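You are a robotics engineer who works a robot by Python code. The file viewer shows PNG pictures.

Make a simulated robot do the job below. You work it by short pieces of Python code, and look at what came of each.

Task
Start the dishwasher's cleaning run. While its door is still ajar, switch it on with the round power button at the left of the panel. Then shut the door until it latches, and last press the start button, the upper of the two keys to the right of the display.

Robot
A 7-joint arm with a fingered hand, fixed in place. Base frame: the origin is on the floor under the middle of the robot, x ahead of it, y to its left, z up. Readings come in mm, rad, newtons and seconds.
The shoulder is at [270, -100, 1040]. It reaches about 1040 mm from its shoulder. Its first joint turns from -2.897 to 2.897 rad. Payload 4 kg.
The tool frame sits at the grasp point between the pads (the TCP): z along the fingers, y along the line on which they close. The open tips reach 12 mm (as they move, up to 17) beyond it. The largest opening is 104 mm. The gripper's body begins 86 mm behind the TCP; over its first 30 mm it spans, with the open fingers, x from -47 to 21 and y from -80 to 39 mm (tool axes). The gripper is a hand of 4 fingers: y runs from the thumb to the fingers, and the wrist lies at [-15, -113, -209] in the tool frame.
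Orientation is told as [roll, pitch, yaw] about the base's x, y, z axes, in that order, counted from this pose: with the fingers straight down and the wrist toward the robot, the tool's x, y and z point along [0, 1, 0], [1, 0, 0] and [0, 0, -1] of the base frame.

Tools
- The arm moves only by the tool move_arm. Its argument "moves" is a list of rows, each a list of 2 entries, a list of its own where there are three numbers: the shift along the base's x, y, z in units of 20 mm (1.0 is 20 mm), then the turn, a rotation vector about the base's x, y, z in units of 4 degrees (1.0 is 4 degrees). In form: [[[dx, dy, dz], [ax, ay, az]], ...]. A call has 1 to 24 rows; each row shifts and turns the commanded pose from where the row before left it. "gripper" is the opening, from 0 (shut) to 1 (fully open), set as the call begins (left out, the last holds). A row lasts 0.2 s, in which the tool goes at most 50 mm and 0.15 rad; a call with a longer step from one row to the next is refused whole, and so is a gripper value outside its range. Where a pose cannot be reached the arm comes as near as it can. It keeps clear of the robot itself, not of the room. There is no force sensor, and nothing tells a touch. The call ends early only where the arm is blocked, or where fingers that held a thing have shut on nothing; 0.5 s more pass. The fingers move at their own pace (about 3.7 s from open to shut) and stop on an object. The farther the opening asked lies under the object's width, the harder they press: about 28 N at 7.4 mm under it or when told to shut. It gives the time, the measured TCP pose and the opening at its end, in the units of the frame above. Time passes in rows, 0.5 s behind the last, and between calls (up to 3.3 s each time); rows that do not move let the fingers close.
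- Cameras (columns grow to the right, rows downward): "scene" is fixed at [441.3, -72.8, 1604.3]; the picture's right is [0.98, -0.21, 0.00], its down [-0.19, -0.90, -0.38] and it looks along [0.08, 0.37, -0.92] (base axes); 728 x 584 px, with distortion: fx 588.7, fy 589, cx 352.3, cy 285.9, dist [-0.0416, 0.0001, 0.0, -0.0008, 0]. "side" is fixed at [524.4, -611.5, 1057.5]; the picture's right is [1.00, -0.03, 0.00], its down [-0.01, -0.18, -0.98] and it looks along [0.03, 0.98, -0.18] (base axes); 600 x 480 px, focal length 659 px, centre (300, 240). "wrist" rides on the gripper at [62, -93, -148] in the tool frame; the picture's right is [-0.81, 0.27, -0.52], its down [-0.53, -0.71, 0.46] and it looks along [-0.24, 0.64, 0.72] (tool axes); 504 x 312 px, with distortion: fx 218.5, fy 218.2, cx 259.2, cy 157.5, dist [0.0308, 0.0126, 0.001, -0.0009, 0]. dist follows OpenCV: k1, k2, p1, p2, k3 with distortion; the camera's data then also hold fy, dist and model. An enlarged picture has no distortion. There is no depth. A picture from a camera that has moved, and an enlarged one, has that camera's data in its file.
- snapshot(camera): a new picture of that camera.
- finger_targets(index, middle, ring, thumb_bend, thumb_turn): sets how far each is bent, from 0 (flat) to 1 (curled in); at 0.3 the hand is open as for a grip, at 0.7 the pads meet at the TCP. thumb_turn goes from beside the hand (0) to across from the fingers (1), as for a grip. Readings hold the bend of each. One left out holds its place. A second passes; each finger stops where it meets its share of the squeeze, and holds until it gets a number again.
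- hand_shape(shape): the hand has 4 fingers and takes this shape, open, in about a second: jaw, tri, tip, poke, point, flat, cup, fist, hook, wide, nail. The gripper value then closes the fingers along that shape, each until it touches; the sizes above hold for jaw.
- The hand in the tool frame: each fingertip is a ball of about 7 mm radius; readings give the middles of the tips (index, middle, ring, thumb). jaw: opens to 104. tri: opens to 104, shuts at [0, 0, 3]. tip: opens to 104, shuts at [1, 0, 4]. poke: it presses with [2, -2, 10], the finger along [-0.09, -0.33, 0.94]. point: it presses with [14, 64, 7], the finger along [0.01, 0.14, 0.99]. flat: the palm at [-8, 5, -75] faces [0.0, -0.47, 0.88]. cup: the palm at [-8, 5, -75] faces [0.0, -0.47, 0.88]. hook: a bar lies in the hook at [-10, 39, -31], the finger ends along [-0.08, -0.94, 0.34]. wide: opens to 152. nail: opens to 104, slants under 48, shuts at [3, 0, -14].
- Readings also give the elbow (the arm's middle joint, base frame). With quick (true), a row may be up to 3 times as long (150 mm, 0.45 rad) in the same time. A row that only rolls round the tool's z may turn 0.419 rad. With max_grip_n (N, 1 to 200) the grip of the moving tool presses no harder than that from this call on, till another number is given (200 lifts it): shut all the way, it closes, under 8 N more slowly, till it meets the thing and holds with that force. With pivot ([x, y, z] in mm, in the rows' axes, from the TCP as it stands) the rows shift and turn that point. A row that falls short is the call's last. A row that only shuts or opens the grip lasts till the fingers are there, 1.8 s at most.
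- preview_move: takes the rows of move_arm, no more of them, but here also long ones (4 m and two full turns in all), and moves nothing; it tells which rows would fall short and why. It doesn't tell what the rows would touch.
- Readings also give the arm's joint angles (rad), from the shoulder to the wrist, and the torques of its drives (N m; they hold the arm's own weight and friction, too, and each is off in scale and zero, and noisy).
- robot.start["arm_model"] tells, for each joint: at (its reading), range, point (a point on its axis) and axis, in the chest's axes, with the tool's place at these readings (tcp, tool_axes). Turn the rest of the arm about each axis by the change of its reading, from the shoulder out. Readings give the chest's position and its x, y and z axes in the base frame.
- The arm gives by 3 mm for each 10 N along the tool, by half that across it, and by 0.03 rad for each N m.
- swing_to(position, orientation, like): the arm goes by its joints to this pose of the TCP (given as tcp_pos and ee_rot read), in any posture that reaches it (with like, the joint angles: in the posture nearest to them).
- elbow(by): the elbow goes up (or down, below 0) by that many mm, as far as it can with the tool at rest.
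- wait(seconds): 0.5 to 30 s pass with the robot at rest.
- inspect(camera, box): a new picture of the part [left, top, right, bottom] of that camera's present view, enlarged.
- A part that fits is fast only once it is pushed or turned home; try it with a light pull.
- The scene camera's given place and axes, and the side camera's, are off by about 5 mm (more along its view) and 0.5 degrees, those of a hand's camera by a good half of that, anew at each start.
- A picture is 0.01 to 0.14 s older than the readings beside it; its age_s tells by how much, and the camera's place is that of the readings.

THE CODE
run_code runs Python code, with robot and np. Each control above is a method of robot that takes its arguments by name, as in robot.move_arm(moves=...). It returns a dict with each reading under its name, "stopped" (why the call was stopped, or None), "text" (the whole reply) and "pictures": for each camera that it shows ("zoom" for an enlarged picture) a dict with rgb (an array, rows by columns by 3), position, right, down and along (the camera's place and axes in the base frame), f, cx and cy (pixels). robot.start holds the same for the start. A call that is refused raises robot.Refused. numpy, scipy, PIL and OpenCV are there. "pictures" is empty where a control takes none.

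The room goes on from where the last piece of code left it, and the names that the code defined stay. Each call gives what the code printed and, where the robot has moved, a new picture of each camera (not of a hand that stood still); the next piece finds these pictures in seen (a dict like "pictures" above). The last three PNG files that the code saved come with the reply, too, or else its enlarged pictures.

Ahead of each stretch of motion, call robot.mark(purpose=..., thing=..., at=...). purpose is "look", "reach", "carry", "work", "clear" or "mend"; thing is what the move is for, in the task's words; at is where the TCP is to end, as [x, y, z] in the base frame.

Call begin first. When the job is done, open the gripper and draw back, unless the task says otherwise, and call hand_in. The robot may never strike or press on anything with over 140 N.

Request:
begin()

```text
The code runs in /workdir/runs/start0.
t: 0.0
tcp_pos: [426.1, 332.0, 1114.1]
ee_rot: [0.002, 0.002, 0.002]
grip_width: 103.8
shape: jaw
bend: [0.3, 0.3, 0.3, 0.3, 0.97]
fingertips: [[6.2, 57.9, 3.7], [-11.5, 59.6, 3.8], [-28.2, 58.7, 0.6], [0.1, -58.4, 2.7]]
joint angles: [-1.475, 0.061, -0.002, 1.983, -0.719, 1.14, 1.798]
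joint torques: [0.97, -13.15, -2.06, -7.84, -0.96, 0.04, 0.1]
elbow: [274.0, -33.3, 1459.9]
chest position: [270.9, -0.0, 1038.8]
chest axes: [[1.0, 0.0004, -0.0013], [-0.0004, 1.0, 0.0], [0.0013, 0.0, 1.0]]
at 0 s; pictures: scene, wrist, side
```

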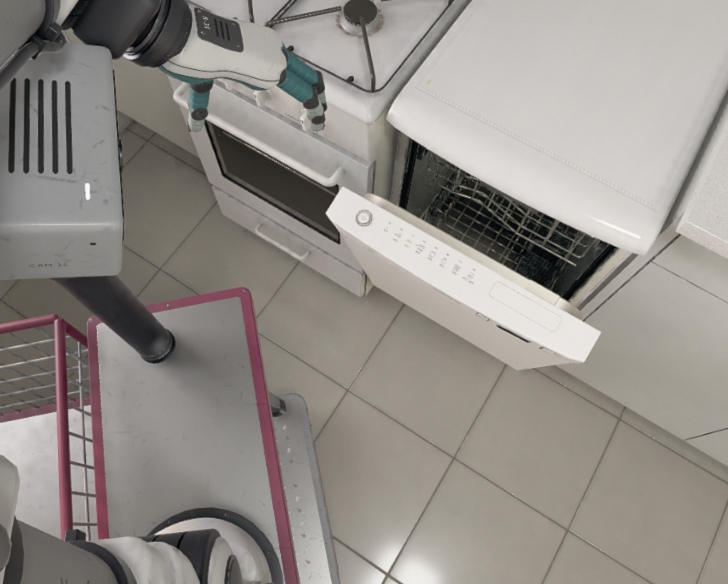

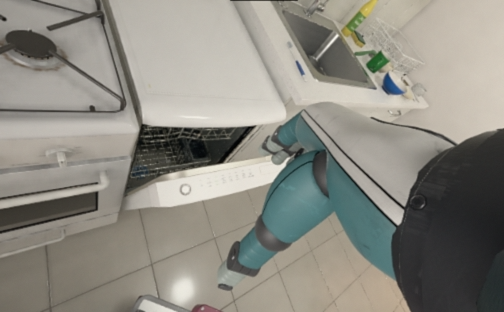

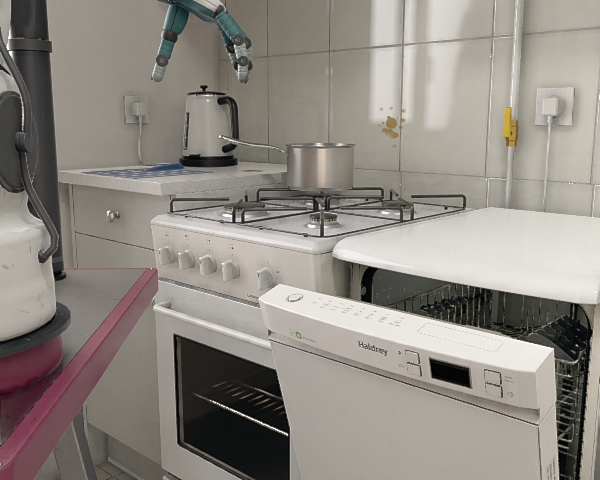

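```python
from PIL import Image
print(robot.start.keys())
print(robot.start['arm_model'])
for k,v in robot.start['pictures'].items(): print(k,{a:b for a,b in v.items() if a!='rgb'})
z1=robot.inspect(camera='scene',box=[310,170,490,310])['pictures']['zoom']
z2=robot.inspect(camera='side',box=[245,270,425,380])['pictures']['zoom']
z3=robot.inspect(camera='side',box=[390,315,570,435])['pictures']['zoom']
for i,z in enumerate([z1,z2,z3]):
    Image.fromarray(z['rgb']).save(f'z{i+1}.png'); print(z['rgb'].shape,{a:b for a,b in z.items() if a!='rgb'})
```

```text
dict_keys(['stopped', 'text', 't', 'tcp_pos', 'ee_rot', 'grip_width', 'shape', 'bend', 'fingertips', 'joint angles', 'joint torques', 'elbow', 'chest position', 'chest axes', 'pictures', 'arm_model'])
{'at': [-1.47463, 0.06196, -0.00192, 1.98322, -0.71977, 1.1404, 1.79821], 'range': [[-2.86234, 2.86234], [-1.46608, 2.05949], [-2.56563, 2.56563], [0.03491, 2.56563], [-2.86234, 2.86234], [-2.00713, 2.00713], [-3.00197, 3.00197]], 'point': [[-1.2, -100.0, -143.0], [-1.4, -100.0, 1.0], [-0.8, -92.2, 128.0], [4.5, -34.1, 421.8], [16.8, 90.6, 402.4], [39.2, 317.0, 285.7], [81.4, 317.0, 229.8]], 'axis': [[0.0013, 0.0, -1.0], [-0.9954, 0.096, -0.0013], [0.0046, 0.0616, 0.9981], [-0.9952, 0.0978, -0.0014], [0.0877, 0.8853, -0.4567], [-0.777, -0.2261, -0.5875], [0.6031, 0.0002, -0.7977]], 'slides': [False, False, False, False, False, False, False], 'tcp': [153.0, 332.0, 76.6], 'tool_axes': [[-0.0006, 1.0, -0.0003], [1.0, 0.0006, 0.0016], [0.0016, -0.0003, -1.0]]}
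scene {'position': array([ 441.3,  -72.8, 1604.3]), 'right': array([ 0.9781, -0.2081,  0.    ]), 'down': array([-0.1924, -0.9046, -0.3804]), 'along': array([ 0.0792,  0.3721, -0.9248]), 'f': 588.7, 'cx': 352.3, 'cy': 285.9, 'fy': 589.0, 'dist': array([-0.0416,  0.0001,  0.    , -0.0008,  0.    ]), 'model': 'radial', 'age_s': 0.114}
wrist {'position': array([ 334.1,  393.4, 1262. ]), 'right': array([ 0.2773, -0.8097,  0.5172]), 'down': array([-0.7123, -0.5345, -0.4549]), 'along': array([ 0.6447, -0.2423, -0.725 ]), 'f': 218.5, 'cx': 259.2, 'cy': 157.5, 'fy': 218.2, 'dist': array([ 0.0308,  0.0126,  0.001 , -0.0009,  0.    ]), 'model': 'radial', 'age_s': 0.088}
side {'position': array([ 524.4, -611.5, 1057.5]), 'right': array([ 0.9995, -0.0324,  0.    ]), 'down': array([-0.0059, -0.1822, -0.9832]), 'along': array([ 0.0318,  0.9827, -0.1823]), 'f': 659.4, 'cx': 300.0, 'cy': 240.0, 'age_s': 0.119}
(581, 728, 3) {'position': array([ 441.3,  -72.8, 1604.3]), 'right': array([ 0.9781, -0.2081,  0.    ]), 'down': array([-0.1924, -0.9046, -0.3804]), 'along': array([ 0.0792,  0.3721, -0.9248]), 'f': 2372.0, 'cx': 170.5, 'cy': 476.1, 'age_s': 0.114}
(480, 600, 3) {'position': array([ 524.4, -611.5, 1057.5]), 'right': array([ 0.9995, -0.0324,  0.    ]), 'down': array([-0.0059, -0.1822, -0.9832]), 'along': array([ 0.0318,  0.9827, -0.1823]), 'f': 2198.0, 'cx': 183.3, 'cy': -43.3, 'age_s': 0.119}
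(480, 600, 3) {'position': array([ 524.4, -611.5, 1057.5]), 'right': array([ 0.9995, -0.0324,  0.    ]), 'down': array([-0.0059, -0.1822, -0.9832]), 'along': array([ 0.0318,  0.9827, -0.1823]), 'f': 2198.0, 'cx': -300.0, 'cy': -210.0, 'age_s': 0.119}
at 0 s; pictures: z1.png, z2.png, z3.png
```

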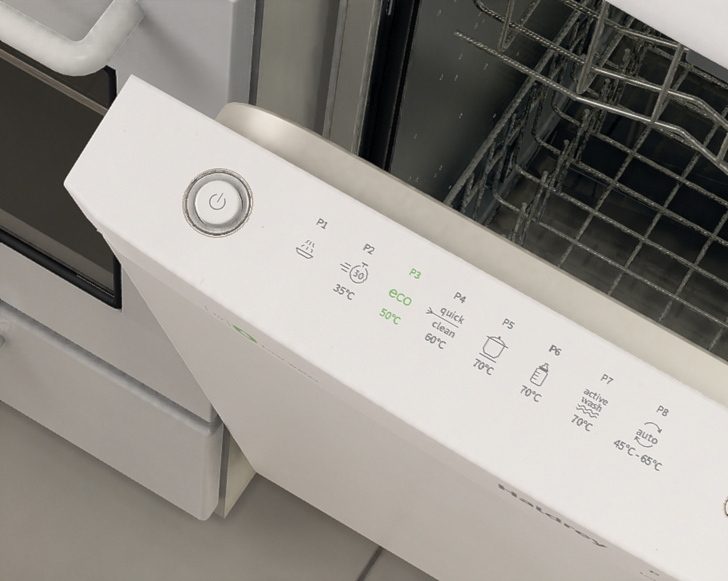

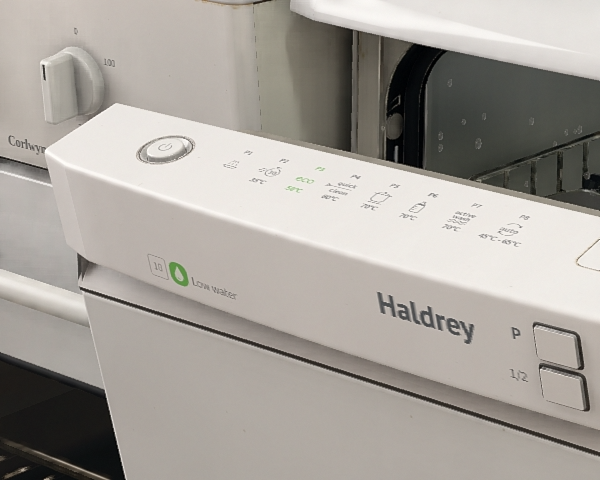

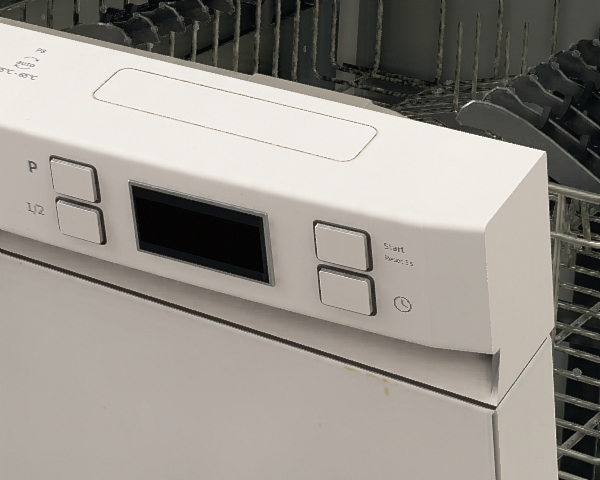

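```python
z4=robot.inspect(camera='scene',box=[460,250,640,390])['pictures']['zoom']
z5=robot.inspect(camera='wrist',box=[110,140,270,240])['pictures']['zoom']
z6=robot.inspect(camera='scene',box=[320,175,420,255])['pictures']['zoom']
for i,z in zip([4,5,6],[z4,z5,z6]):
    Image.fromarray(z['rgb']).save(f'z{i}.png'); print(z['rgb'].shape,{a:b for a,b in z.items() if a!='rgb'})
```

```text
(581, 728, 3) {'position': array([ 441.3,  -72.8, 1604.3]), 'right': array([ 0.9781, -0.2081,  0.    ]), 'down': array([-0.1924, -0.9046, -0.3804]), 'along': array([ 0.0792,  0.3721, -0.9248]), 'f': 2335.4, 'cx': -428.2, 'cy': 153.4, 'age_s': 0.114}
(313, 504, 3) {'position': array([ 334.1,  393.4, 1262. ]), 'right': array([ 0.2773, -0.8097,  0.5172]), 'down': array([-0.7123, -0.5345, -0.4549]), 'along': array([ 0.6447, -0.2423, -0.725 ]), 'f': 684.9, 'cx': 464.6, 'cy': 54.9, 'age_s': 0.088}
(581, 728, 3) {'position': array([ 441.3,  -72.8, 1604.3]), 'right': array([ 0.9781, -0.2081,  0.    ]), 'down': array([-0.1924, -0.9046, -0.3804]), 'along': array([ 0.0792,  0.3721, -0.9248]), 'f': 4264.3, 'cx': 235.1, 'cy': 804.5, 'age_s': 0.114}
at 0 s; pictures: z4.png, z5.png, z6.png
```

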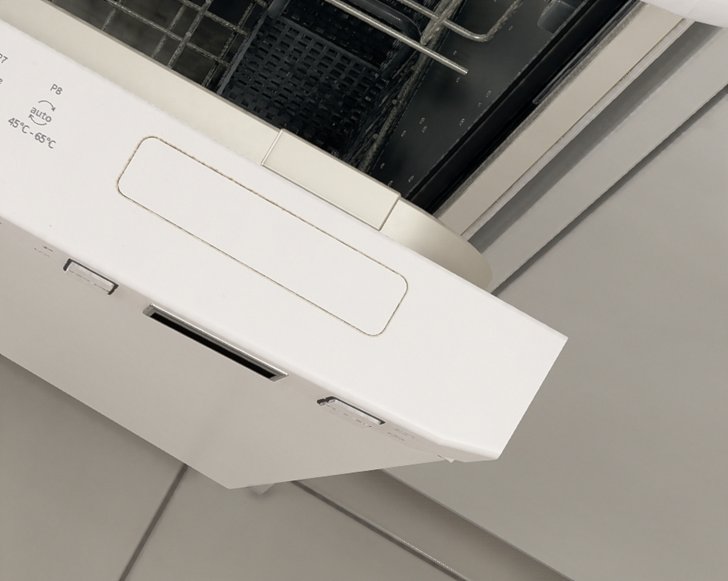

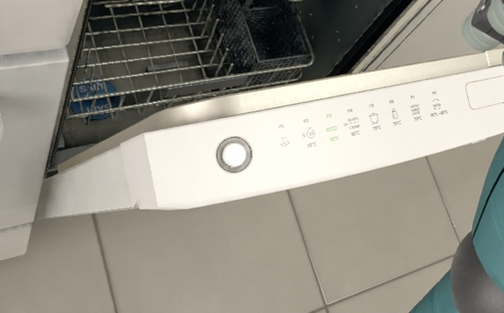

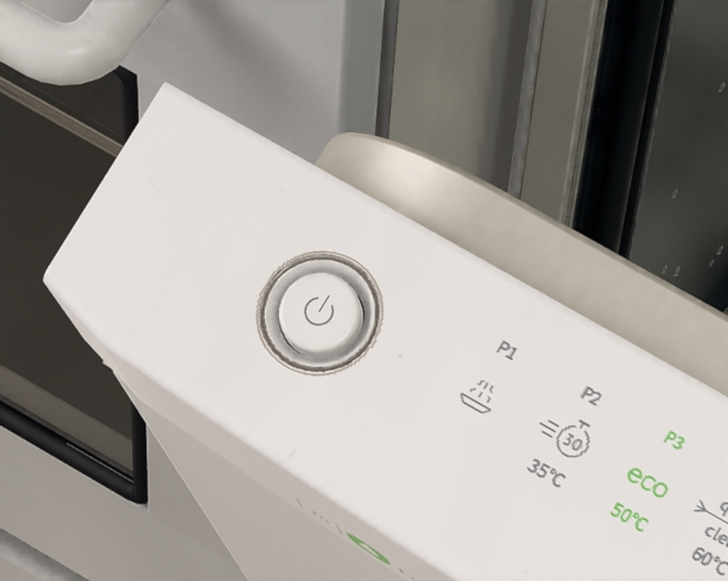

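```python
import cv2
np.set_printoptions(precision=3,suppress=True)
def ray(p,u,v):
    if 'dist' in p and p.get('dist') is not None:
        K=np.array([[p['f'],0,p['cx']],[0,p.get('fy',p['f']),p['cy']],[0,0,1]])
        x,y=cv2.undistortPoints(np.array([[[u,v]]],float),K,np.array(p['dist']))[0,0]
    else:
        x,y=(u-p['cx'])/p['f'],(v-p['cy'])/p['f']
    d=p['along']+x*p['right']+y*p['down']
    return np.array(p['position'],float),d/np.linalg.norm(d)
def tri(*obs):
    A=np.zeros((3,3));b=np.zeros(3);R=[ray(*o) for o in obs]
    for o,d in R:
        M=np.eye(3)-np.outer(d,d);A+=M;b+=M@o
    X=np.linalg.solve(A,b)
    return X,[round(float(np.linalg.norm(np.cross(X-o,d))),1) for o,d in R]
def proj(p,X):
    d=np.array(X,float)-p['position'];c=np.array([d@p['right'],d@p['down'],d@p['along']])
    if 'dist' in p and p.get('dist') is not None:
        K=np.array([[p['f'],0,p['cx']],[0,p.get('fy',p['f']),p['cy']],[0,0,1]])
        return cv2.projectPoints(c[None],np.zeros(3),np.zeros(3),K,np.array(p['dist']))[0][0,0]
    return np.array([p['cx']+p['f']*c[0]/c[2],p['cy']+p['f']*c[1]/c[2]])
S=robot.start['pictures']
pts={
'power':[(z6,319,311),(z2,165,147),(z5,234.5,154.5)],
'power_ss':[(z6,319,311),(z2,165,147)],
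'power_sw':[(z6,319,311),(z5,234.5,154.5)],
'power_dw':[(z2,165,147),(z5,234.5,154.5)],
'BL':[(z6,165,82),(z2,116,103)],
'FL':[(z6,43,279),(z2,45,150)],
'BR':[(z4,568,338),(z3,546,151)],
'FR':[(z4,498,459),(z3,485,228)],
'P1':[(z1,321,224),(z2,249,153),(z5,281,126)],
'eco':[(z1,400,297),(z2,305,181)],
'P8':[(z1,662,411),(z2,525,217),(z5,435,93)],
'P8b':[(z1,662,411),(z2,525,217)],
'auto':[(z1,647,436),(z2,510,229)],
'dispTL':[(z4,151,305),(z3,129,180)],
'dispTR':[(z4,289,375),(z3,267,214)],
'start':[(z4,352,411),(z3,340,246)],
}
P={}
for k,o in pts.items():
    P[k],e=tri(*o);print(k,P[k],e)
print(P['BR']-P['BL'],np.linalg.norm(P['BR']-P['BL']),P['FR']-P['FL'],P['BL']-P['FL'],P['BR']-P['FR'])
z7=robot.inspect(camera='scene',box=[330,60,700,390])['pictures']['zoom']
z8=robot.inspect(camera='side',box=[300,190,600,430])['pictures']['zoom']
z9=robot.inspect(camera='wrist',box=[100,80,310,220])['pictures']['zoom']
for i,z in zip([7,8,9],[z7,z8,z9]):
    Image.fromarray(z['rgb']).save(f'z{i}.png')
```

```text
power [551.745 368.04  786.956] [2.6, 4.1, 3.2]
power_ss [550.361 365.082 787.898] [2.8, 2.8]
power_sw [555.107 368.942 782.918] [1.4, 1.4]
power_dw [550.673 369.566 787.696] [3.3, 3.3]
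BL [528.354 425.12  793.601] [3.1, 3.1]
FL [494.136 389.768 779.986] [2.4, 2.4]
BR [845.221 107.096 795.762] [3.3, 3.3]
FR [810.963  72.188 781.751] [3.1, 3.1]
P1 [589.088 349.5   788.79 ] [2.8, 3.8, 3.3]
eco [610.108 310.208 787.314] [2.9, 2.9]
P8 [695.362 246.021 789.124] [3.9, 3.6, 2.8]
P8b [693.591 241.702 791.554] [2.8, 2.8]
auto [686.086 234.031 788.956] [2.8, 2.8]
dispTL [711.141 158.084 767.294] [2.7, 2.7]
dispTR [752.44  120.962 768.185] [3.1, 3.1]
start [773.205 104.052 762.756] [2.8, 2.8]
[ 316.867 -318.024    2.161] 448.94162806104094 [ 316.826 -317.58     1.765] [34.218 35.352 13.616] [34.258 34.908 14.011]
at 0 s; pictures: z7.png, z8.png, z9.png
```

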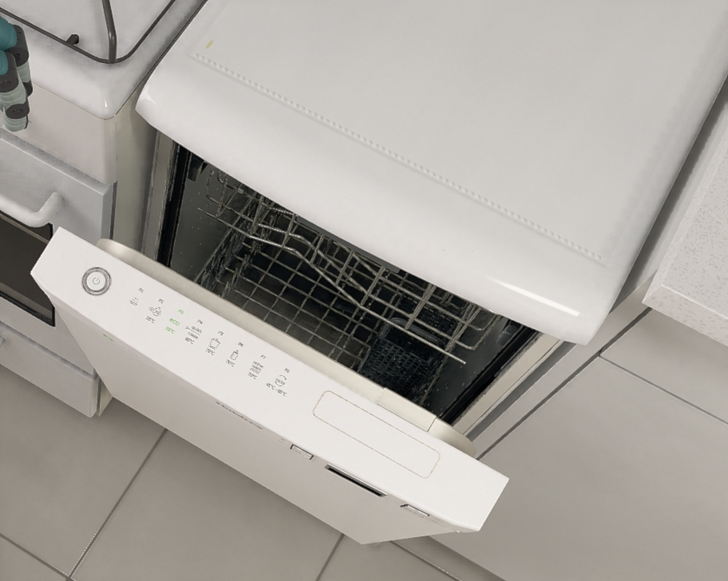

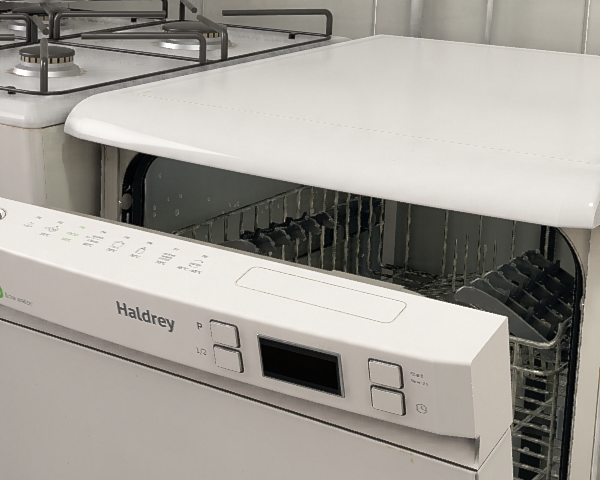

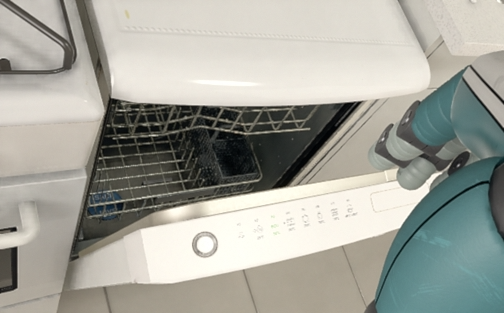

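```python
from scipy.spatial.transform import Rotation as Rot
from PIL import ImageDraw
R0=np.array([[0,1,0],[1,0,0],[0,0,-1]],float).T
def Rof(r): return Rot.from_euler('xyz',r['ee_rot']).as_matrix()@R0
def tips(r): return np.array(r['tcp_pos'])+np.array(r['fingertips'])@Rof(r).T
def draw(p,Xs,name,rad=7,scale=1):
    im=Image.fromarray(p['rgb'])
    if scale!=1: im=im.resize((im.width*scale,im.height*scale),Image.LANCZOS)
    d=ImageDraw.Draw(im)
    for X in Xs:
        u,v=(proj(p,X)+0.5)*scale-0.5;rr=scale*rad*p['f']/((np.array(X)-p['position'])@p['along'])
        d.ellipse([u-rr,v-rr,u+rr,v+rr],outline='red');d.point((u,v),fill='red')
    im.save(name)
r0=robot.start
h1=robot.inspect(camera='scene',box=[160,10,340,150])['pictures']['zoom']
h2=robot.inspect(camera='side',box=[135,0,275,110])['pictures']['zoom']
h3=robot.inspect(camera='wrist',box=[130,110,430,300])['pictures']['zoom']
for i,h in enumerate([h1,h2,h3]): draw(h,tips(r0),f'h{i+1}.png',scale=2 if i==2 else 1)
print('cart corner',tri((S['scene'],247,289),(S['side'],157,269)))
print('top L',tri((z7,136,108),(z8,65,131),(z9,110,97)))
print('top R',tri((z7,588,345),(z8,593,229),(z9,428,88)))
```

```text
cart corner (array([362.406, 252.37 , 859.05 ]), [1.0, 1.0])
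top L (array([622.278, 521.524, 820.226]), [3.4, 4.1, 0.9])
top R (array([942.435, 204.476, 818.424]), [5.9, 4.8, 2.3])
at 0 s; pictures: h1.png, h2.png, h3.png
```

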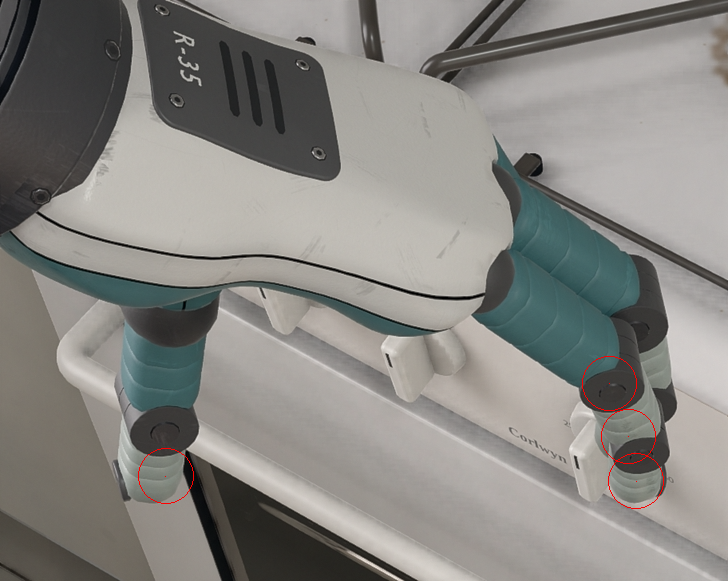

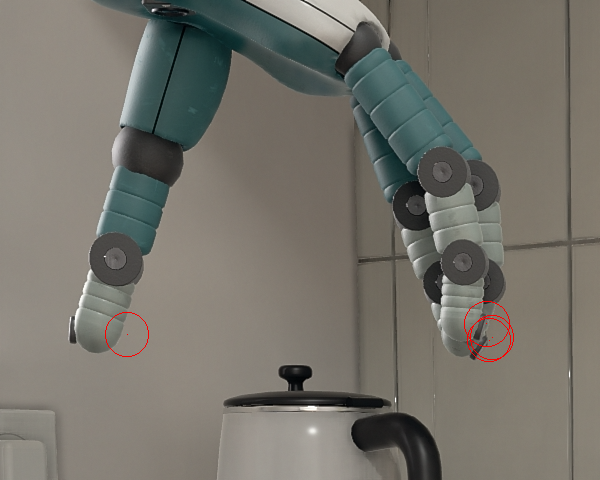

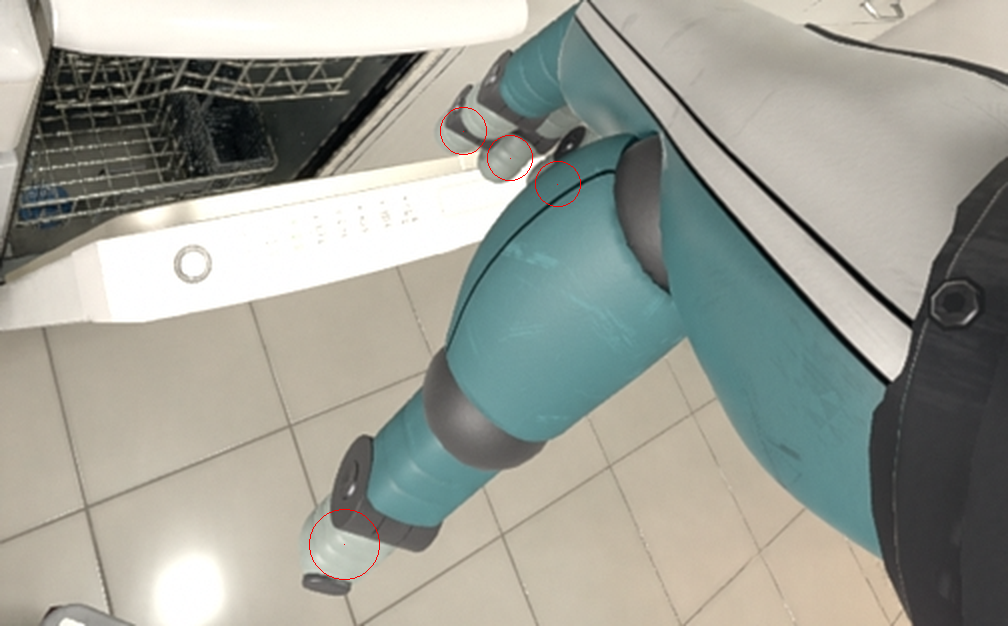

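```python
from scipy.optimize import least_squares
from scipy.spatial.transform import Slerp
def corr(p,c,Rt=None):
    q=dict(p);t=np.array(c[:3]);w=np.radians(c[3:6])
    if Rt is not None: t=Rt@t;w=Rt@w
    Rm=Rot.from_rotvec(w).as_matrix()
    q['position']=p['position']+t
    for k in('right','down','along'):q[k]=Rm@p[k]
    return q
def tag(p,cam,r=None):
    p['cam']=cam;p['Rt']=Rof(r) if cam==2 else None;return p
for p in(z1,z4,z6,z7,h1,S['scene']):tag(p,0)
for p in(z2,z3,z8,h2,S['side']):tag(p,1)
for p in(z5,z9,h3,S['wrist']):tag(p,2,r0)
T0=tips(r0)
known=[(h1,153,476,T0[3]),(h1,634,480,T0[2]),(h2,98,331,T0[3]),(h2,461,322,T0[2]),(h3,337/2,547/2,T0[3]),(h3,503/2,160/2,T0[1]),(h3,459/2,132/2,T0[0])]
free={k:pts[k] for k in['power','BL','FL','BR','FR','P1','eco','P8','auto','dispTL','dispTR','start']}
def ba(free,known):
    ks=list(free);X0=np.concatenate([tri(*free[k])[0] for k in ks])
    def res(x):
        C=x[:18].reshape(3,6);out=[C[0]/[4,4,6,.4,.4,.4],C[1]/[4,6,4,.4,.4,.4],C[2]/[2.2,2.2,2.2,.22,.22,.22]]
        def e(p,u,v,X,s):
            o,d=ray(corr(p,C[p['cam']],p['Rt']),u,v);return np.cross(X-o,d)/s
        for i,k in enumerate(ks):
            for p,u,v in free[k]: out.append(e(p,u,v,x[18+3*i:21+3*i],1.0 if p['cam']==2 else 0.5))
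        for p,u,v,X in known: out.append(e(p,u,v,X,1.2))
        return np.concatenate(out)
    s=least_squares(res,np.r_[np.zeros(18),X0])
    return s.x[:18].reshape(3,6),{k:s.x[18+3*i:21+3*i] for i,k in enumerate(ks)},s.cost
C,Q,c=ba(free,known);print(C,c)
for k in Q:print(k,Q[k])
U=Q['BR']-Q['BL']+Q['FR']-Q['FL'];print(U);U[2]=0;U/=np.linalg.norm(U);Z=np.array([0,0,1.]);N=np.cross(Z,U)
d=Q['BL']-Q['FL']+Q['BR']-Q['FR'];tilt=np.arctan2(d[2],d@N);print(U,N,np.degrees(tilt))
for k in Q:print(k,np.array([Q[k]@U,Q[k]@N,Q[k][2]]))
AM=r0['arm_model'];CP=np.array(r0['chest position']);CA=np.array(r0['chest axes']).T
def fk(q):
    Rm=np.eye(3);t=np.zeros(3);Ps=[];As=[]
    for i in range(7):
        p=np.array(AM['point'][i]);a=np.array(AM['axis'][i]);a=a/np.linalg.norm(a)
        Ps.append(CP+CA@(Rm@p+t));As.append(CA@Rm@a)
        Ri=Rot.from_rotvec(a*(q[i]-AM['at'][i])).as_matrix()
        t=t+Rm@(p-Ri@p);Rm=Rm@Ri
    return CP+CA@(Rm@np.array(AM['tcp'])+t),CA@Rm@np.array(AM['tool_axes']).T,np.array(Ps),np.array(As)
def ik(q,p,Rm):
    q=np.array(q,float)
    for _ in range(60):
        x,Rc,Ps,As=fk(q)
        e=np.r_[(p-x)/300,Rot.from_matrix(Rm@Rc.T).as_rotvec()]
        if np.linalg.norm(e)<1e-4:break
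        J=np.vstack([np.cross(As,x-Ps).T/300,As.T])
        dq=J.T@np.linalg.solve(J@J.T+1e-4*np.eye(6),e);q+=dq*min(1,0.2/np.abs(dq).max())
    return q
FT=np.array([-0.09,-0.33,0.94]);FT/=np.linalg.norm(FT);TIP=np.array([2,-2,10.]);WR=np.array([-15,-113,-209.])
def orient(f,side):
    f=np.array(f,float);f/=np.linalg.norm(f);s=np.array(side,float);s-=f*(s@f);s/=np.linalg.norm(s)
    st=WR-TIP;st=st-FT*(st@FT);st/=np.linalg.norm(st)
    return np.c_[f,s,np.cross(f,s)]@np.c_[FT,st,np.cross(FT,st)].T
up=np.cos(tilt)*Z-np.sin(tilt)*N
R1=orient(-np.cos(.17)*Z+np.sin(.17)*N,[0.15,-1,0])
R2=orient(N*np.cos(.26)-Z*np.sin(.26),U+0.15*Z)
way=[(np.array(r0['tcp_pos']),Rof(r0)),(Q['power']+50*up-R1@TIP,R1),(np.array([620,215,765.]),R2),(np.array([775,370,790.]),R2),(np.array([905,236,790.]),R2)]
q=np.array(r0['joint angles'])
for (pa,Ra),(pb,Rb) in zip(way,way[1:]):
    w=Rot.from_matrix(Rb@Ra.T).as_rotvec();print('turn',np.degrees(np.linalg.norm(w)))
    for s in np.linspace(0,1,7)[1:]:
        q=ik(q,pa+(pb-pa)*s,Rot.from_rotvec(w*s).as_matrix()@Ra);x,_,Ps,_=fk(q);print(q.round(2),x.round(),Ps[3].round(),Ps[5].round())
```

```text
[[-0.296  2.03  -6.638  0.192 -0.237 -0.041]
 [ 2.346 -0.66   0.408 -0.078  0.063 -0.377]
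 [-0.559  0.496 -1.18   0.01  -0.055  0.029]] 4.179858677088815
power [556.254 368.8   785.235]
BL [534.418 428.922 790.952]
FL [500.03  393.496 777.479]
BR [851.965 111.052 791.261]
FR [817.383  76.199 777.239]
P1 [593.548 349.986 787.105]
eco [616.001 314.299 784.182]
P8 [699.664 246.033 787.833]
auto [692.075 238.219 785.378]
dispTL [717.113 162.379 763.31 ]
dispTR [758.59  125.207 763.921]
start [779.495 108.29  758.294]
[ 634.9   -635.166    0.069]
[ 0.707 -0.707  0.   ] [ 0.707  0.707 -0.   ] 15.601449652189816
power [132.413 654.14  785.235]
BL [ 74.455 681.2   790.952]
FL [ 75.198 631.834 777.479]
BR [523.762 681.066 791.261]
FR [523.964 631.968 777.239]
P1 [172.084 667.215 787.105]
eco [213.198 657.866 784.182]
P8 [320.626 668.776 787.833]
auto [320.787 657.884 785.378]
dispTL [392.126 621.977 763.31 ]
dispTR [447.738 625.033 763.921]
start [474.482 627.858 758.294]
turn 92.1487479267727
[-1.44  0.04 -0.03  2.17 -0.94  0.81  1.81] [ 446.  336. 1069.] [ 278.  -42. 1462.] [ 329.  280. 1269.]
[-1.4   0.07 -0.09  2.32 -1.39  0.5   2.03] [ 467.  340. 1024.] [ 284.  -32. 1460.] [ 357.  244. 1212.]
[-1.27  0.15 -0.08  2.44 -2.42  0.39  2.8 ] [487. 344. 979.] [ 304.   -2. 1453.] [ 395.  212. 1154.]
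[-0.98  0.3   0.06  2.48 -3.2   0.61  3.23] [508. 348. 934.] [ 359.   37. 1433.] [ 442.  186. 1095.]
[-0.8   0.49  0.07  2.44 -3.64  0.84  3.25] [528. 353. 888.] [ 429.   70. 1396.] [ 496.  169. 1037.]
[-0.69  0.67  0.06  2.33 -3.99  0.98  3.2 ] [548. 357. 843.] [ 496.   90. 1347.] [556. 162. 981.]
turn 77.5619517369132
[-0.67  0.73 -0.    2.36 -4.04  1.14  2.95] [560. 333. 830.] [ 514.   94. 1329.] [562. 130. 956.]
[-0.64  0.8  -0.06  2.37 -4.12  1.29  2.7 ] [572. 309. 817.] [ 537.   97. 1307.] [572.  99. 930.]
[-0.61  0.88 -0.12  2.36 -4.23  1.42  2.46] [584. 286. 804.] [ 561.   97. 1280.] [585.  69. 904.]
[-0.57  0.96 -0.18  2.32 -4.34  1.53  2.22] [596. 262. 791.] [ 584.   94. 1251.] [601.  40. 877.]
[-0.53  1.04 -0.23  2.27 -4.46  1.62  1.99] [608. 239. 778.] [ 605.   88. 1222.] [620.  12. 852.]
[-0.5   1.11 -0.28  2.2  -4.58  1.68  1.77] [620. 215. 765.] [ 623.   80. 1193.] [642. -14. 828.]
turn 0.0
[-0.52  1.1  -0.27  2.12 -4.54  1.65  1.87] [646. 241. 769.] [ 617.   87. 1199.] [667.  12. 832.]
[-0.54  1.09 -0.25  2.04 -4.51  1.62  1.96] [672. 267. 773.] [ 613.   93. 1201.] [693.  38. 836.]
[-0.55  1.09 -0.24  1.94 -4.49  1.59  2.05] [697. 292. 777.] [ 610.   99. 1201.] [719.  63. 840.]
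[-0.56  1.1  -0.23  1.85 -4.47  1.56  2.13] [723. 318. 782.] [ 609.  104. 1197.] [745.  89. 844.]
[-0.57  1.12 -0.22  1.74 -4.46  1.53  2.22] [749. 344. 786.] [ 609.  109. 1190.] [771. 115. 849.]
[-0.58  1.14 -0.22  1.63 -4.45  1.5   2.31] [775. 370. 790.] [ 610.  114. 1180.] [797. 141. 853.]
turn 0.0
[-0.54  1.16 -0.24  1.59 -4.49  1.53  2.33] [797. 348. 790.] [ 620.  101. 1174.] [818. 119. 853.]
[-0.5   1.18 -0.25  1.54 -4.52  1.56  2.36] [818. 325. 790.] [ 630.   88. 1167.] [840.  96. 853.]
[-0.47  1.2  -0.27  1.48 -4.55  1.58  2.39] [840. 303. 790.] [ 640.   74. 1159.] [862.  74. 853.]
[-0.42  1.22 -0.29  1.42 -4.57  1.61  2.42] [862. 281. 790.] [ 649.   59. 1149.] [883.  52. 853.]
[-0.38  1.25 -0.3   1.35 -4.59  1.64  2.46] [883. 258. 790.] [ 658.   44. 1139.] [905.  29. 853.]
[-0.34  1.28 -0.31  1.27 -4.61  1.67  2.5 ] [905. 236. 790.] [ 666.   28. 1126.] [927.   7. 853.]
at 0 s; pictures: none, as the robot has not moved
```

```python
def row(dp,w=(0,0,0)): return [(np.array(dp,float)/20).tolist(),(np.degrees(np.array(w,float))/4).tolist()]
def rv(Ra,Rb): return Rot.from_matrix(Rb@Ra.T).as_rotvec()
print(robot.preview_move(moves=[row([0,0,-20])]*8)['text'])
print(robot.preview_move(moves=[row([0,-20,-10])]*10)['text'])
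p0=np.array(r0['tcp_pos']);p1=Q['power']+50*up-R1@TIP
pv=robot.preview_move(moves=[row((p1-p0)/14,rv(Rof(r0),R1)/14)]*14);print(pv)
b1=robot.inspect(camera='scene',box=[0,0,360,380])['pictures']['zoom']
b2=robot.inspect(camera='side',box=[0,0,200,160])['pictures']['zoom']
```

```text
would fall short: row 1, 2, 3, 4, 5, 6, 7, 8 (row 1: the arm would meet the robot's body; short by 17.0 mm and 0.0 rad; another posture of the arm reaches the last pose)
fingertips at the last pose, as now bent (base frame): [[483.0, 338.0, 952.0], [484.0, 321.0, 951.0], [484.0, 304.0, 955.0], [366.0, 332.0, 953.0]]
would fall short: row 1, 2, 3, 4, 5, 6, 7, 8, 9, 10 (row 1: the arm would meet the robot's body; short by 20.0 mm and 0.0 rad; no clear posture reaches the last pose from here; it does with the tool turned by [0.0, 0.524, 0.0] rad about the base axes)
fingertips at the last pose, as now bent (base frame): [[483.0, 138.0, 1012.0], [484.0, 121.0, 1011.0], [484.0, 104.0, 1015.0], [366.0, 132.0, 1013.0]]
{'stopped': None, 'text': "would fall short: row 1, 2, 3, 4, 5, 6, 7, 8, 9, 10, 11, 12, 13, 14 (row 1: the arm would meet the robot's body; short by 20.0 mm and 0.105 rad; another posture of the arm reaches the last pose)\nfingertips at the last pose, as now bent (base frame): [[541.0, 411.0, 868.0], [558.0, 412.0, 868.0], [575.0, 409.0, 872.0], [546.0, 305.0, 817.0]]", 'would fall short': "row 1, 2, 3, 4, 5, 6, 7, 8, 9, 10, 11, 12, 13, 14 (row 1: the arm would meet the robot's body; short by 20.0 mm and 0.105 rad; another posture of the arm reaches the last pose)", 'fingertips at the last pose, as now bent (base frame)': [[541.0, 411.0, 868.0], [558.0, 412.0, 868.0], [575.0, 409.0, 872.0], [546.0, 305.0, 817.0]], 'pictures': {}}
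at 0 s; pictures: scene, wrist, side, 017_zoom.png, 018_zoom.png
```

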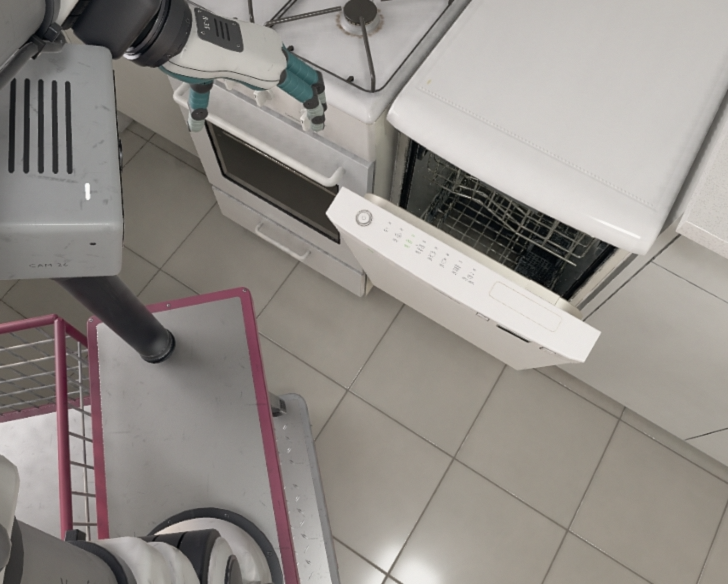

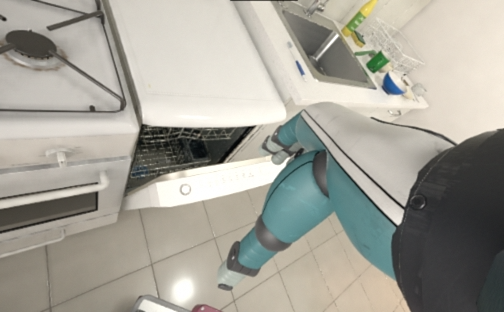

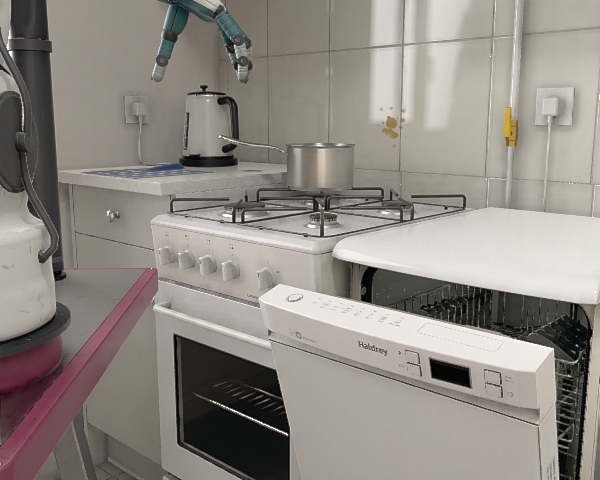

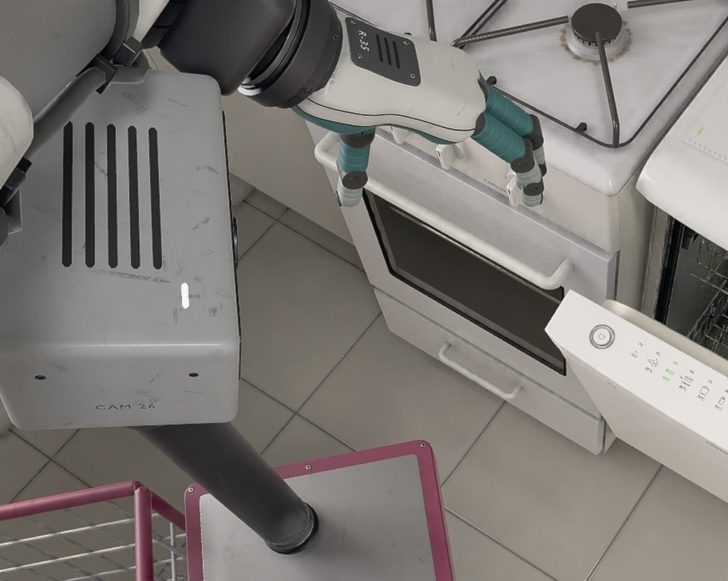

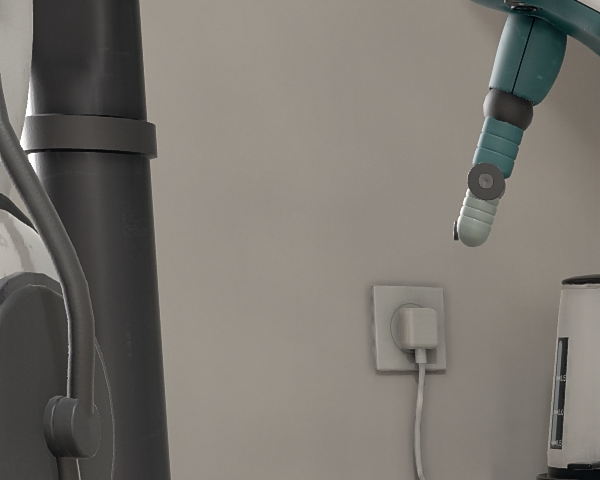

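```python
R1=orient(-up,[0.3,-1,0])
p1=Q['power']+90*up-R1@TIP
eul=lambda Rm:Rot.from_matrix(Rm@R0.T).as_euler('xyz')
q1=ik([-0.69,0.62,0.0,2.33,-0.85,-0.98,0.06],p1,R1);print(q1,p1,eul(R1),fk(q1)[2][[3,5]])
robot.mark(purpose='reach',thing='power button',at=p1.tolist())
r=robot.hand_shape(shape='poke');print(r['text'])
try:
    r=robot.swing_to(position=p1.tolist(),orientation=eul(R1).tolist(),like=q1.tolist());print(r['text'])
except robot.Refused as e: print('refused',e)
```

```text
[-0.683  0.588  0.023  2.344 -1.026 -1.026  0.052] [540.277 348.728 881.815] [-0.143 -0.5    1.764] [[ 477.214   70.241 1370.475]
 [ 563.966  149.665 1011.081]]
t: 1.6
tcp_pos: [426.3, 332.1, 1114.1]
ee_rot: [0.002, 0.002, 0.0]
grip_width: 0.0
shape: poke
bend: [0.65, 0.92, 0.93, 1.0, 0.93]
fingertips: [[2.3, 7.2, 4.1], [-8.6, -2.0, -45.2], [-25.3, -6.7, -50.8], [12.4, 1.6, -38.0]]
joint angles: [-1.475, 0.063, -0.002, 1.983, -0.719, 1.14, 1.798]
joint torques: [1.01, -13.37, -2.21, -7.86, -0.87, 0.01, 0.07]
elbow: [274.0, -33.3, 1459.9]
chest position: [270.9, -0.1, 1038.8]
chest axes: [[1.0, 0.0, -0.0013], [0.0, 1.0, 0.0], [0.0013, 0.0, 1.0]]
t: 5.7
tcp_pos: [538.7, 349.0, 881.7]
ee_rot: [-0.143, -0.501, 1.764]
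grip_width: 0.0
shape: poke
bend: [0.71, 0.93, 0.95, 1.0, 1.0]
fingertips: [[2.0, 0.9, 2.7], [-8.8, -4.4, -47.3], [-24.7, -6.9, -55.5], [6.3, -3.7, -40.8]]
joint angles: [-0.724, 0.583, -0.017, 2.347, -1.021, -1.044, 0.063]
joint torques: [0.83, -21.18, -1.49, -2.6, 0.19, -0.98, 0.07]
elbow: [470.9, 75.1, 1370.5]
chest position: [271.2, -0.0, 1038.7]
chest axes: [[1.0, 0.0, -0.0016], [0.0, 1.0, -0.0001], [0.0016, 0.0001, 1.0]]
at 6 s; pictures: scene, wrist, side
```

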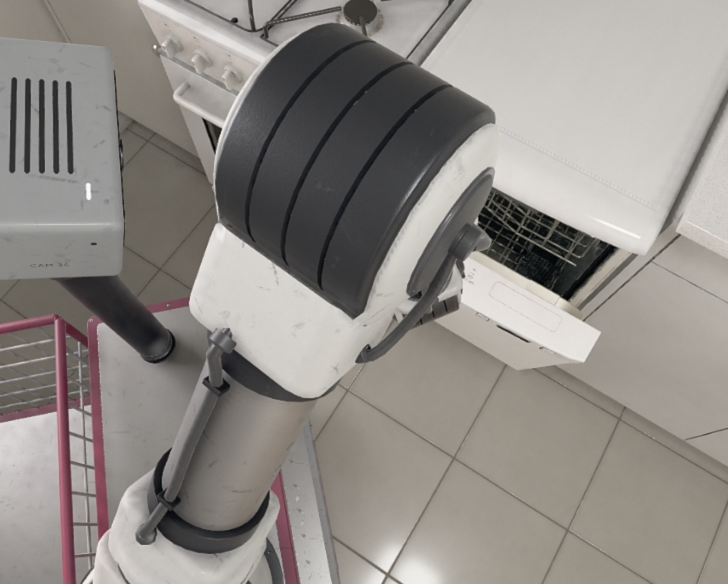

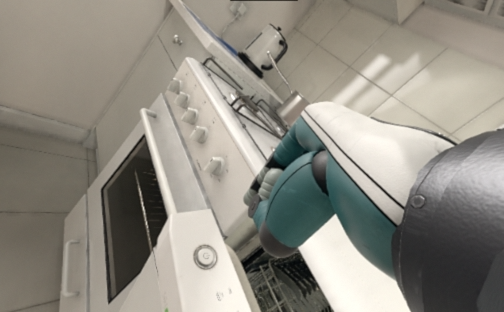

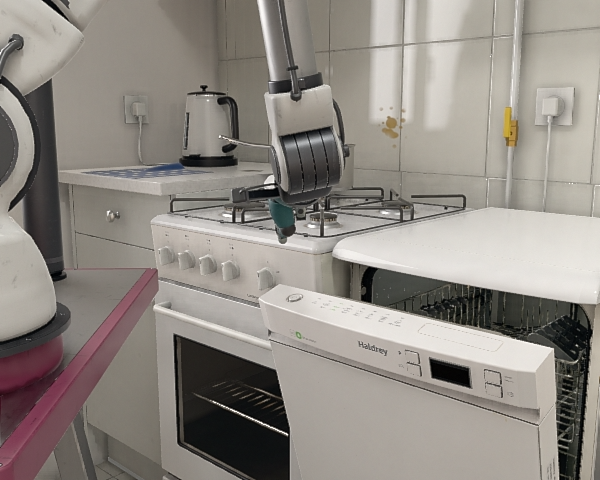

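```python
o=robot.inspect(camera='wrist',box=[150,190,310,300]);w1=tag(o['pictures']['zoom'],2,r);print(o['text'])
s1=tag(robot.inspect(camera='side',box=[235,215,355,311])['pictures']['zoom'],1)
cc=lambda p:corr(p,C[p['cam']],p['Rt'])
T=tips(r);print(T[0])
draw(cc(w1),[T[0],Q['power'],Q['BL'],Q['FL'],Q['P1']],'a.png',scale=2);draw(cc(s1),[T[0],Q['power']],'b.png',scale=2)
print(proj(cc(w1),Q['power'])*2+.5,proj(cc(w1),T[0])*2+.5,proj(cc(s1),T[0])*2+.5)
r1=r
```

```text
2.89 times; it has an f, cx and cy of its own
[536.711 350.863 879.538]
[367.032 385.282] [625.896  47.138] [466.088 240.642]
at 6 s; pictures: a.png, b.png
```

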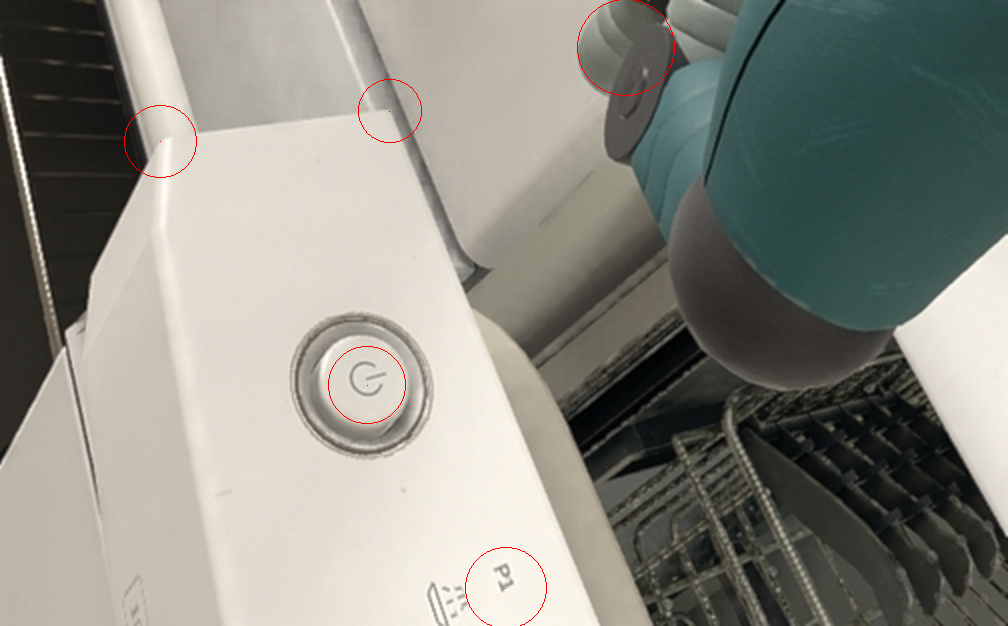

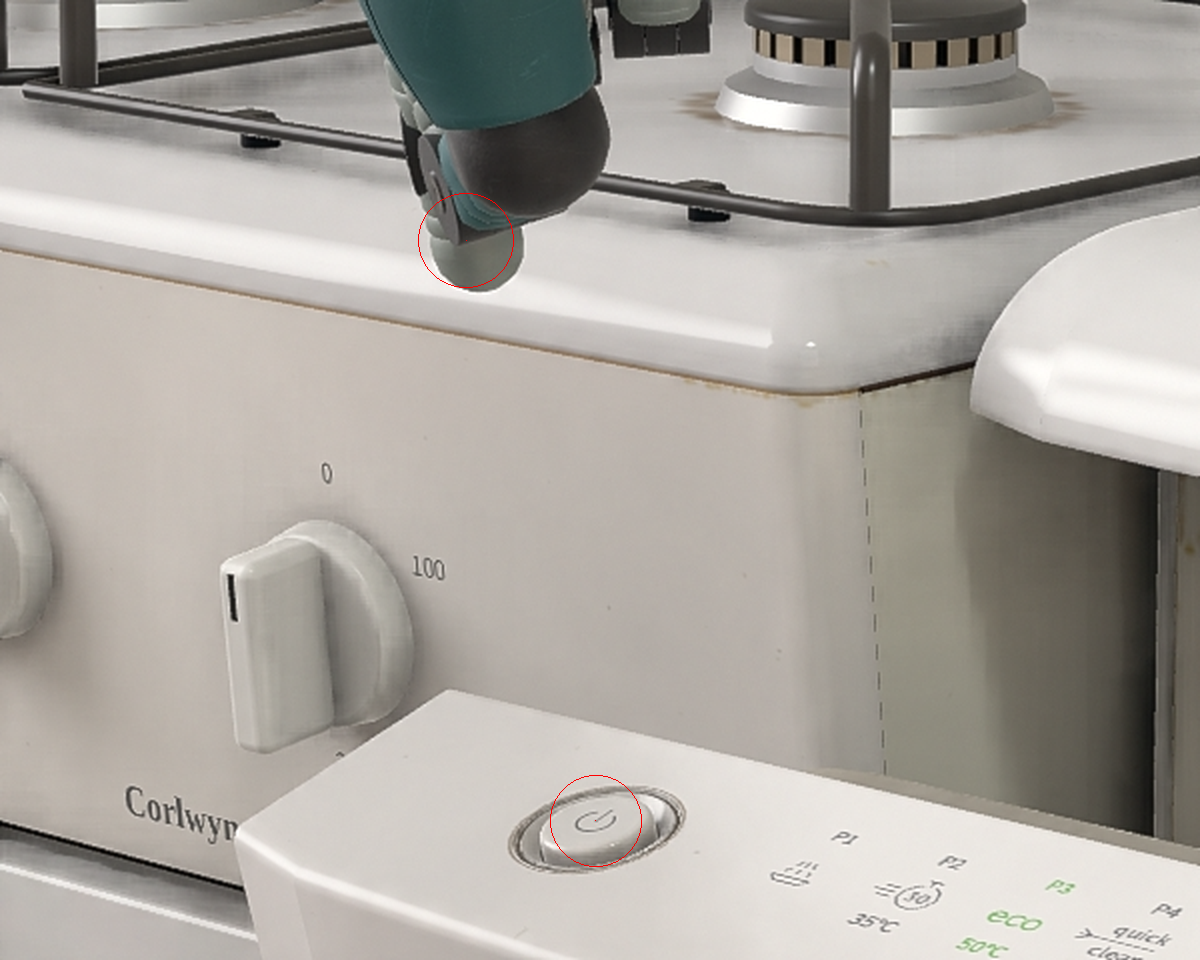

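```python
free['power']=free['power']+[(w1,366/2,378/2),(s1,598/2,820/2)]
free['BL']=free['BL']+[(w1,388/2,110/2)];free['P1']=free['P1']+[(w1,504/2,577/2)]
known+=[(s1,477/2,246/2,T[0]),(w1,624/2,48/2,T[0])]
C,Q,c=ba(free,known);print(Q['power'],Q['start'],c)
BALL=np.array([2.0,0.7,2.9])
cmd_p=p1.copy();cmd_R=R1.copy()
def rows_for(poses):
    p,Rm=cmd_p,cmd_R;out=[]
    for b,Rb in poses:
        pb=b-Rb@BALL;out.append(row(pb-p,rv(Rm,Rb)));p,Rm=pb,Rb
    return out,p,Rm
def go(poses,purpose,thing):
    global cmd_p,cmd_R
    rows,p,Rm=rows_for(poses)
    robot.mark(purpose=purpose,thing=thing,at=p.tolist())
    r=robot.move_arm(moves=rows);cmd_p,cmd_R=p,Rm
    print(r['text']);print('cmd',p,'stopped',r['stopped']);return r
pw=Q['power']
hs=[82,66,48,32,20,11,5,1,-2,-4.5,-6.5,-6.5,-6.5,-2,8,20,30]
r=go([(pw+(7+h)*up,R1) for h in hs],'work','power button')
s2=tag(robot.inspect(camera='side',box=[245,255,565,435])['pictures']['zoom'],1)
w2=tag(robot.inspect(camera='wrist',box=[150,150,310,280])['pictures']['zoom'],2,r)
```

```text
[555.547 368.899 785.91 ] [778.263 108.958 758.896] 5.528466697445134
t: 9.4
tcp_pos: [549.4, 359.9, 824.8]
ee_rot: [-0.143, -0.499, 1.764]
grip_width: 0.0
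shape: poke
bend: [0.71, 0.93, 0.95, 1.0, 1.0]
fingertips: [[2.0, 0.9, 2.7], [-8.8, -4.4, -47.3], [-24.7, -6.9, -55.5], [6.3, -3.7, -40.8]]
joint angles: [-0.719, 0.745, -0.009, 2.285, -0.97, -1.093, -0.035]
joint torques: [1.24, -23.05, -1.3, -2.29, -0.1, -1.0, 0.13]
elbow: [506.7, 110.9, 1324.1]
joints allow a turn about the tool's z of: [6.283, -2.094]
chest position: [271.2, -0.0, 1038.7]
chest axes: [[1.0, 0.0, -0.0016], [0.0, 1.0, -0.0001], [0.0016, 0.0001, 1.0]]
cmd [550.454 360.078 823.981] stopped None
at 9 s; pictures: scene, wrist, side, 026_zoom.png, 027_zoom.png
```

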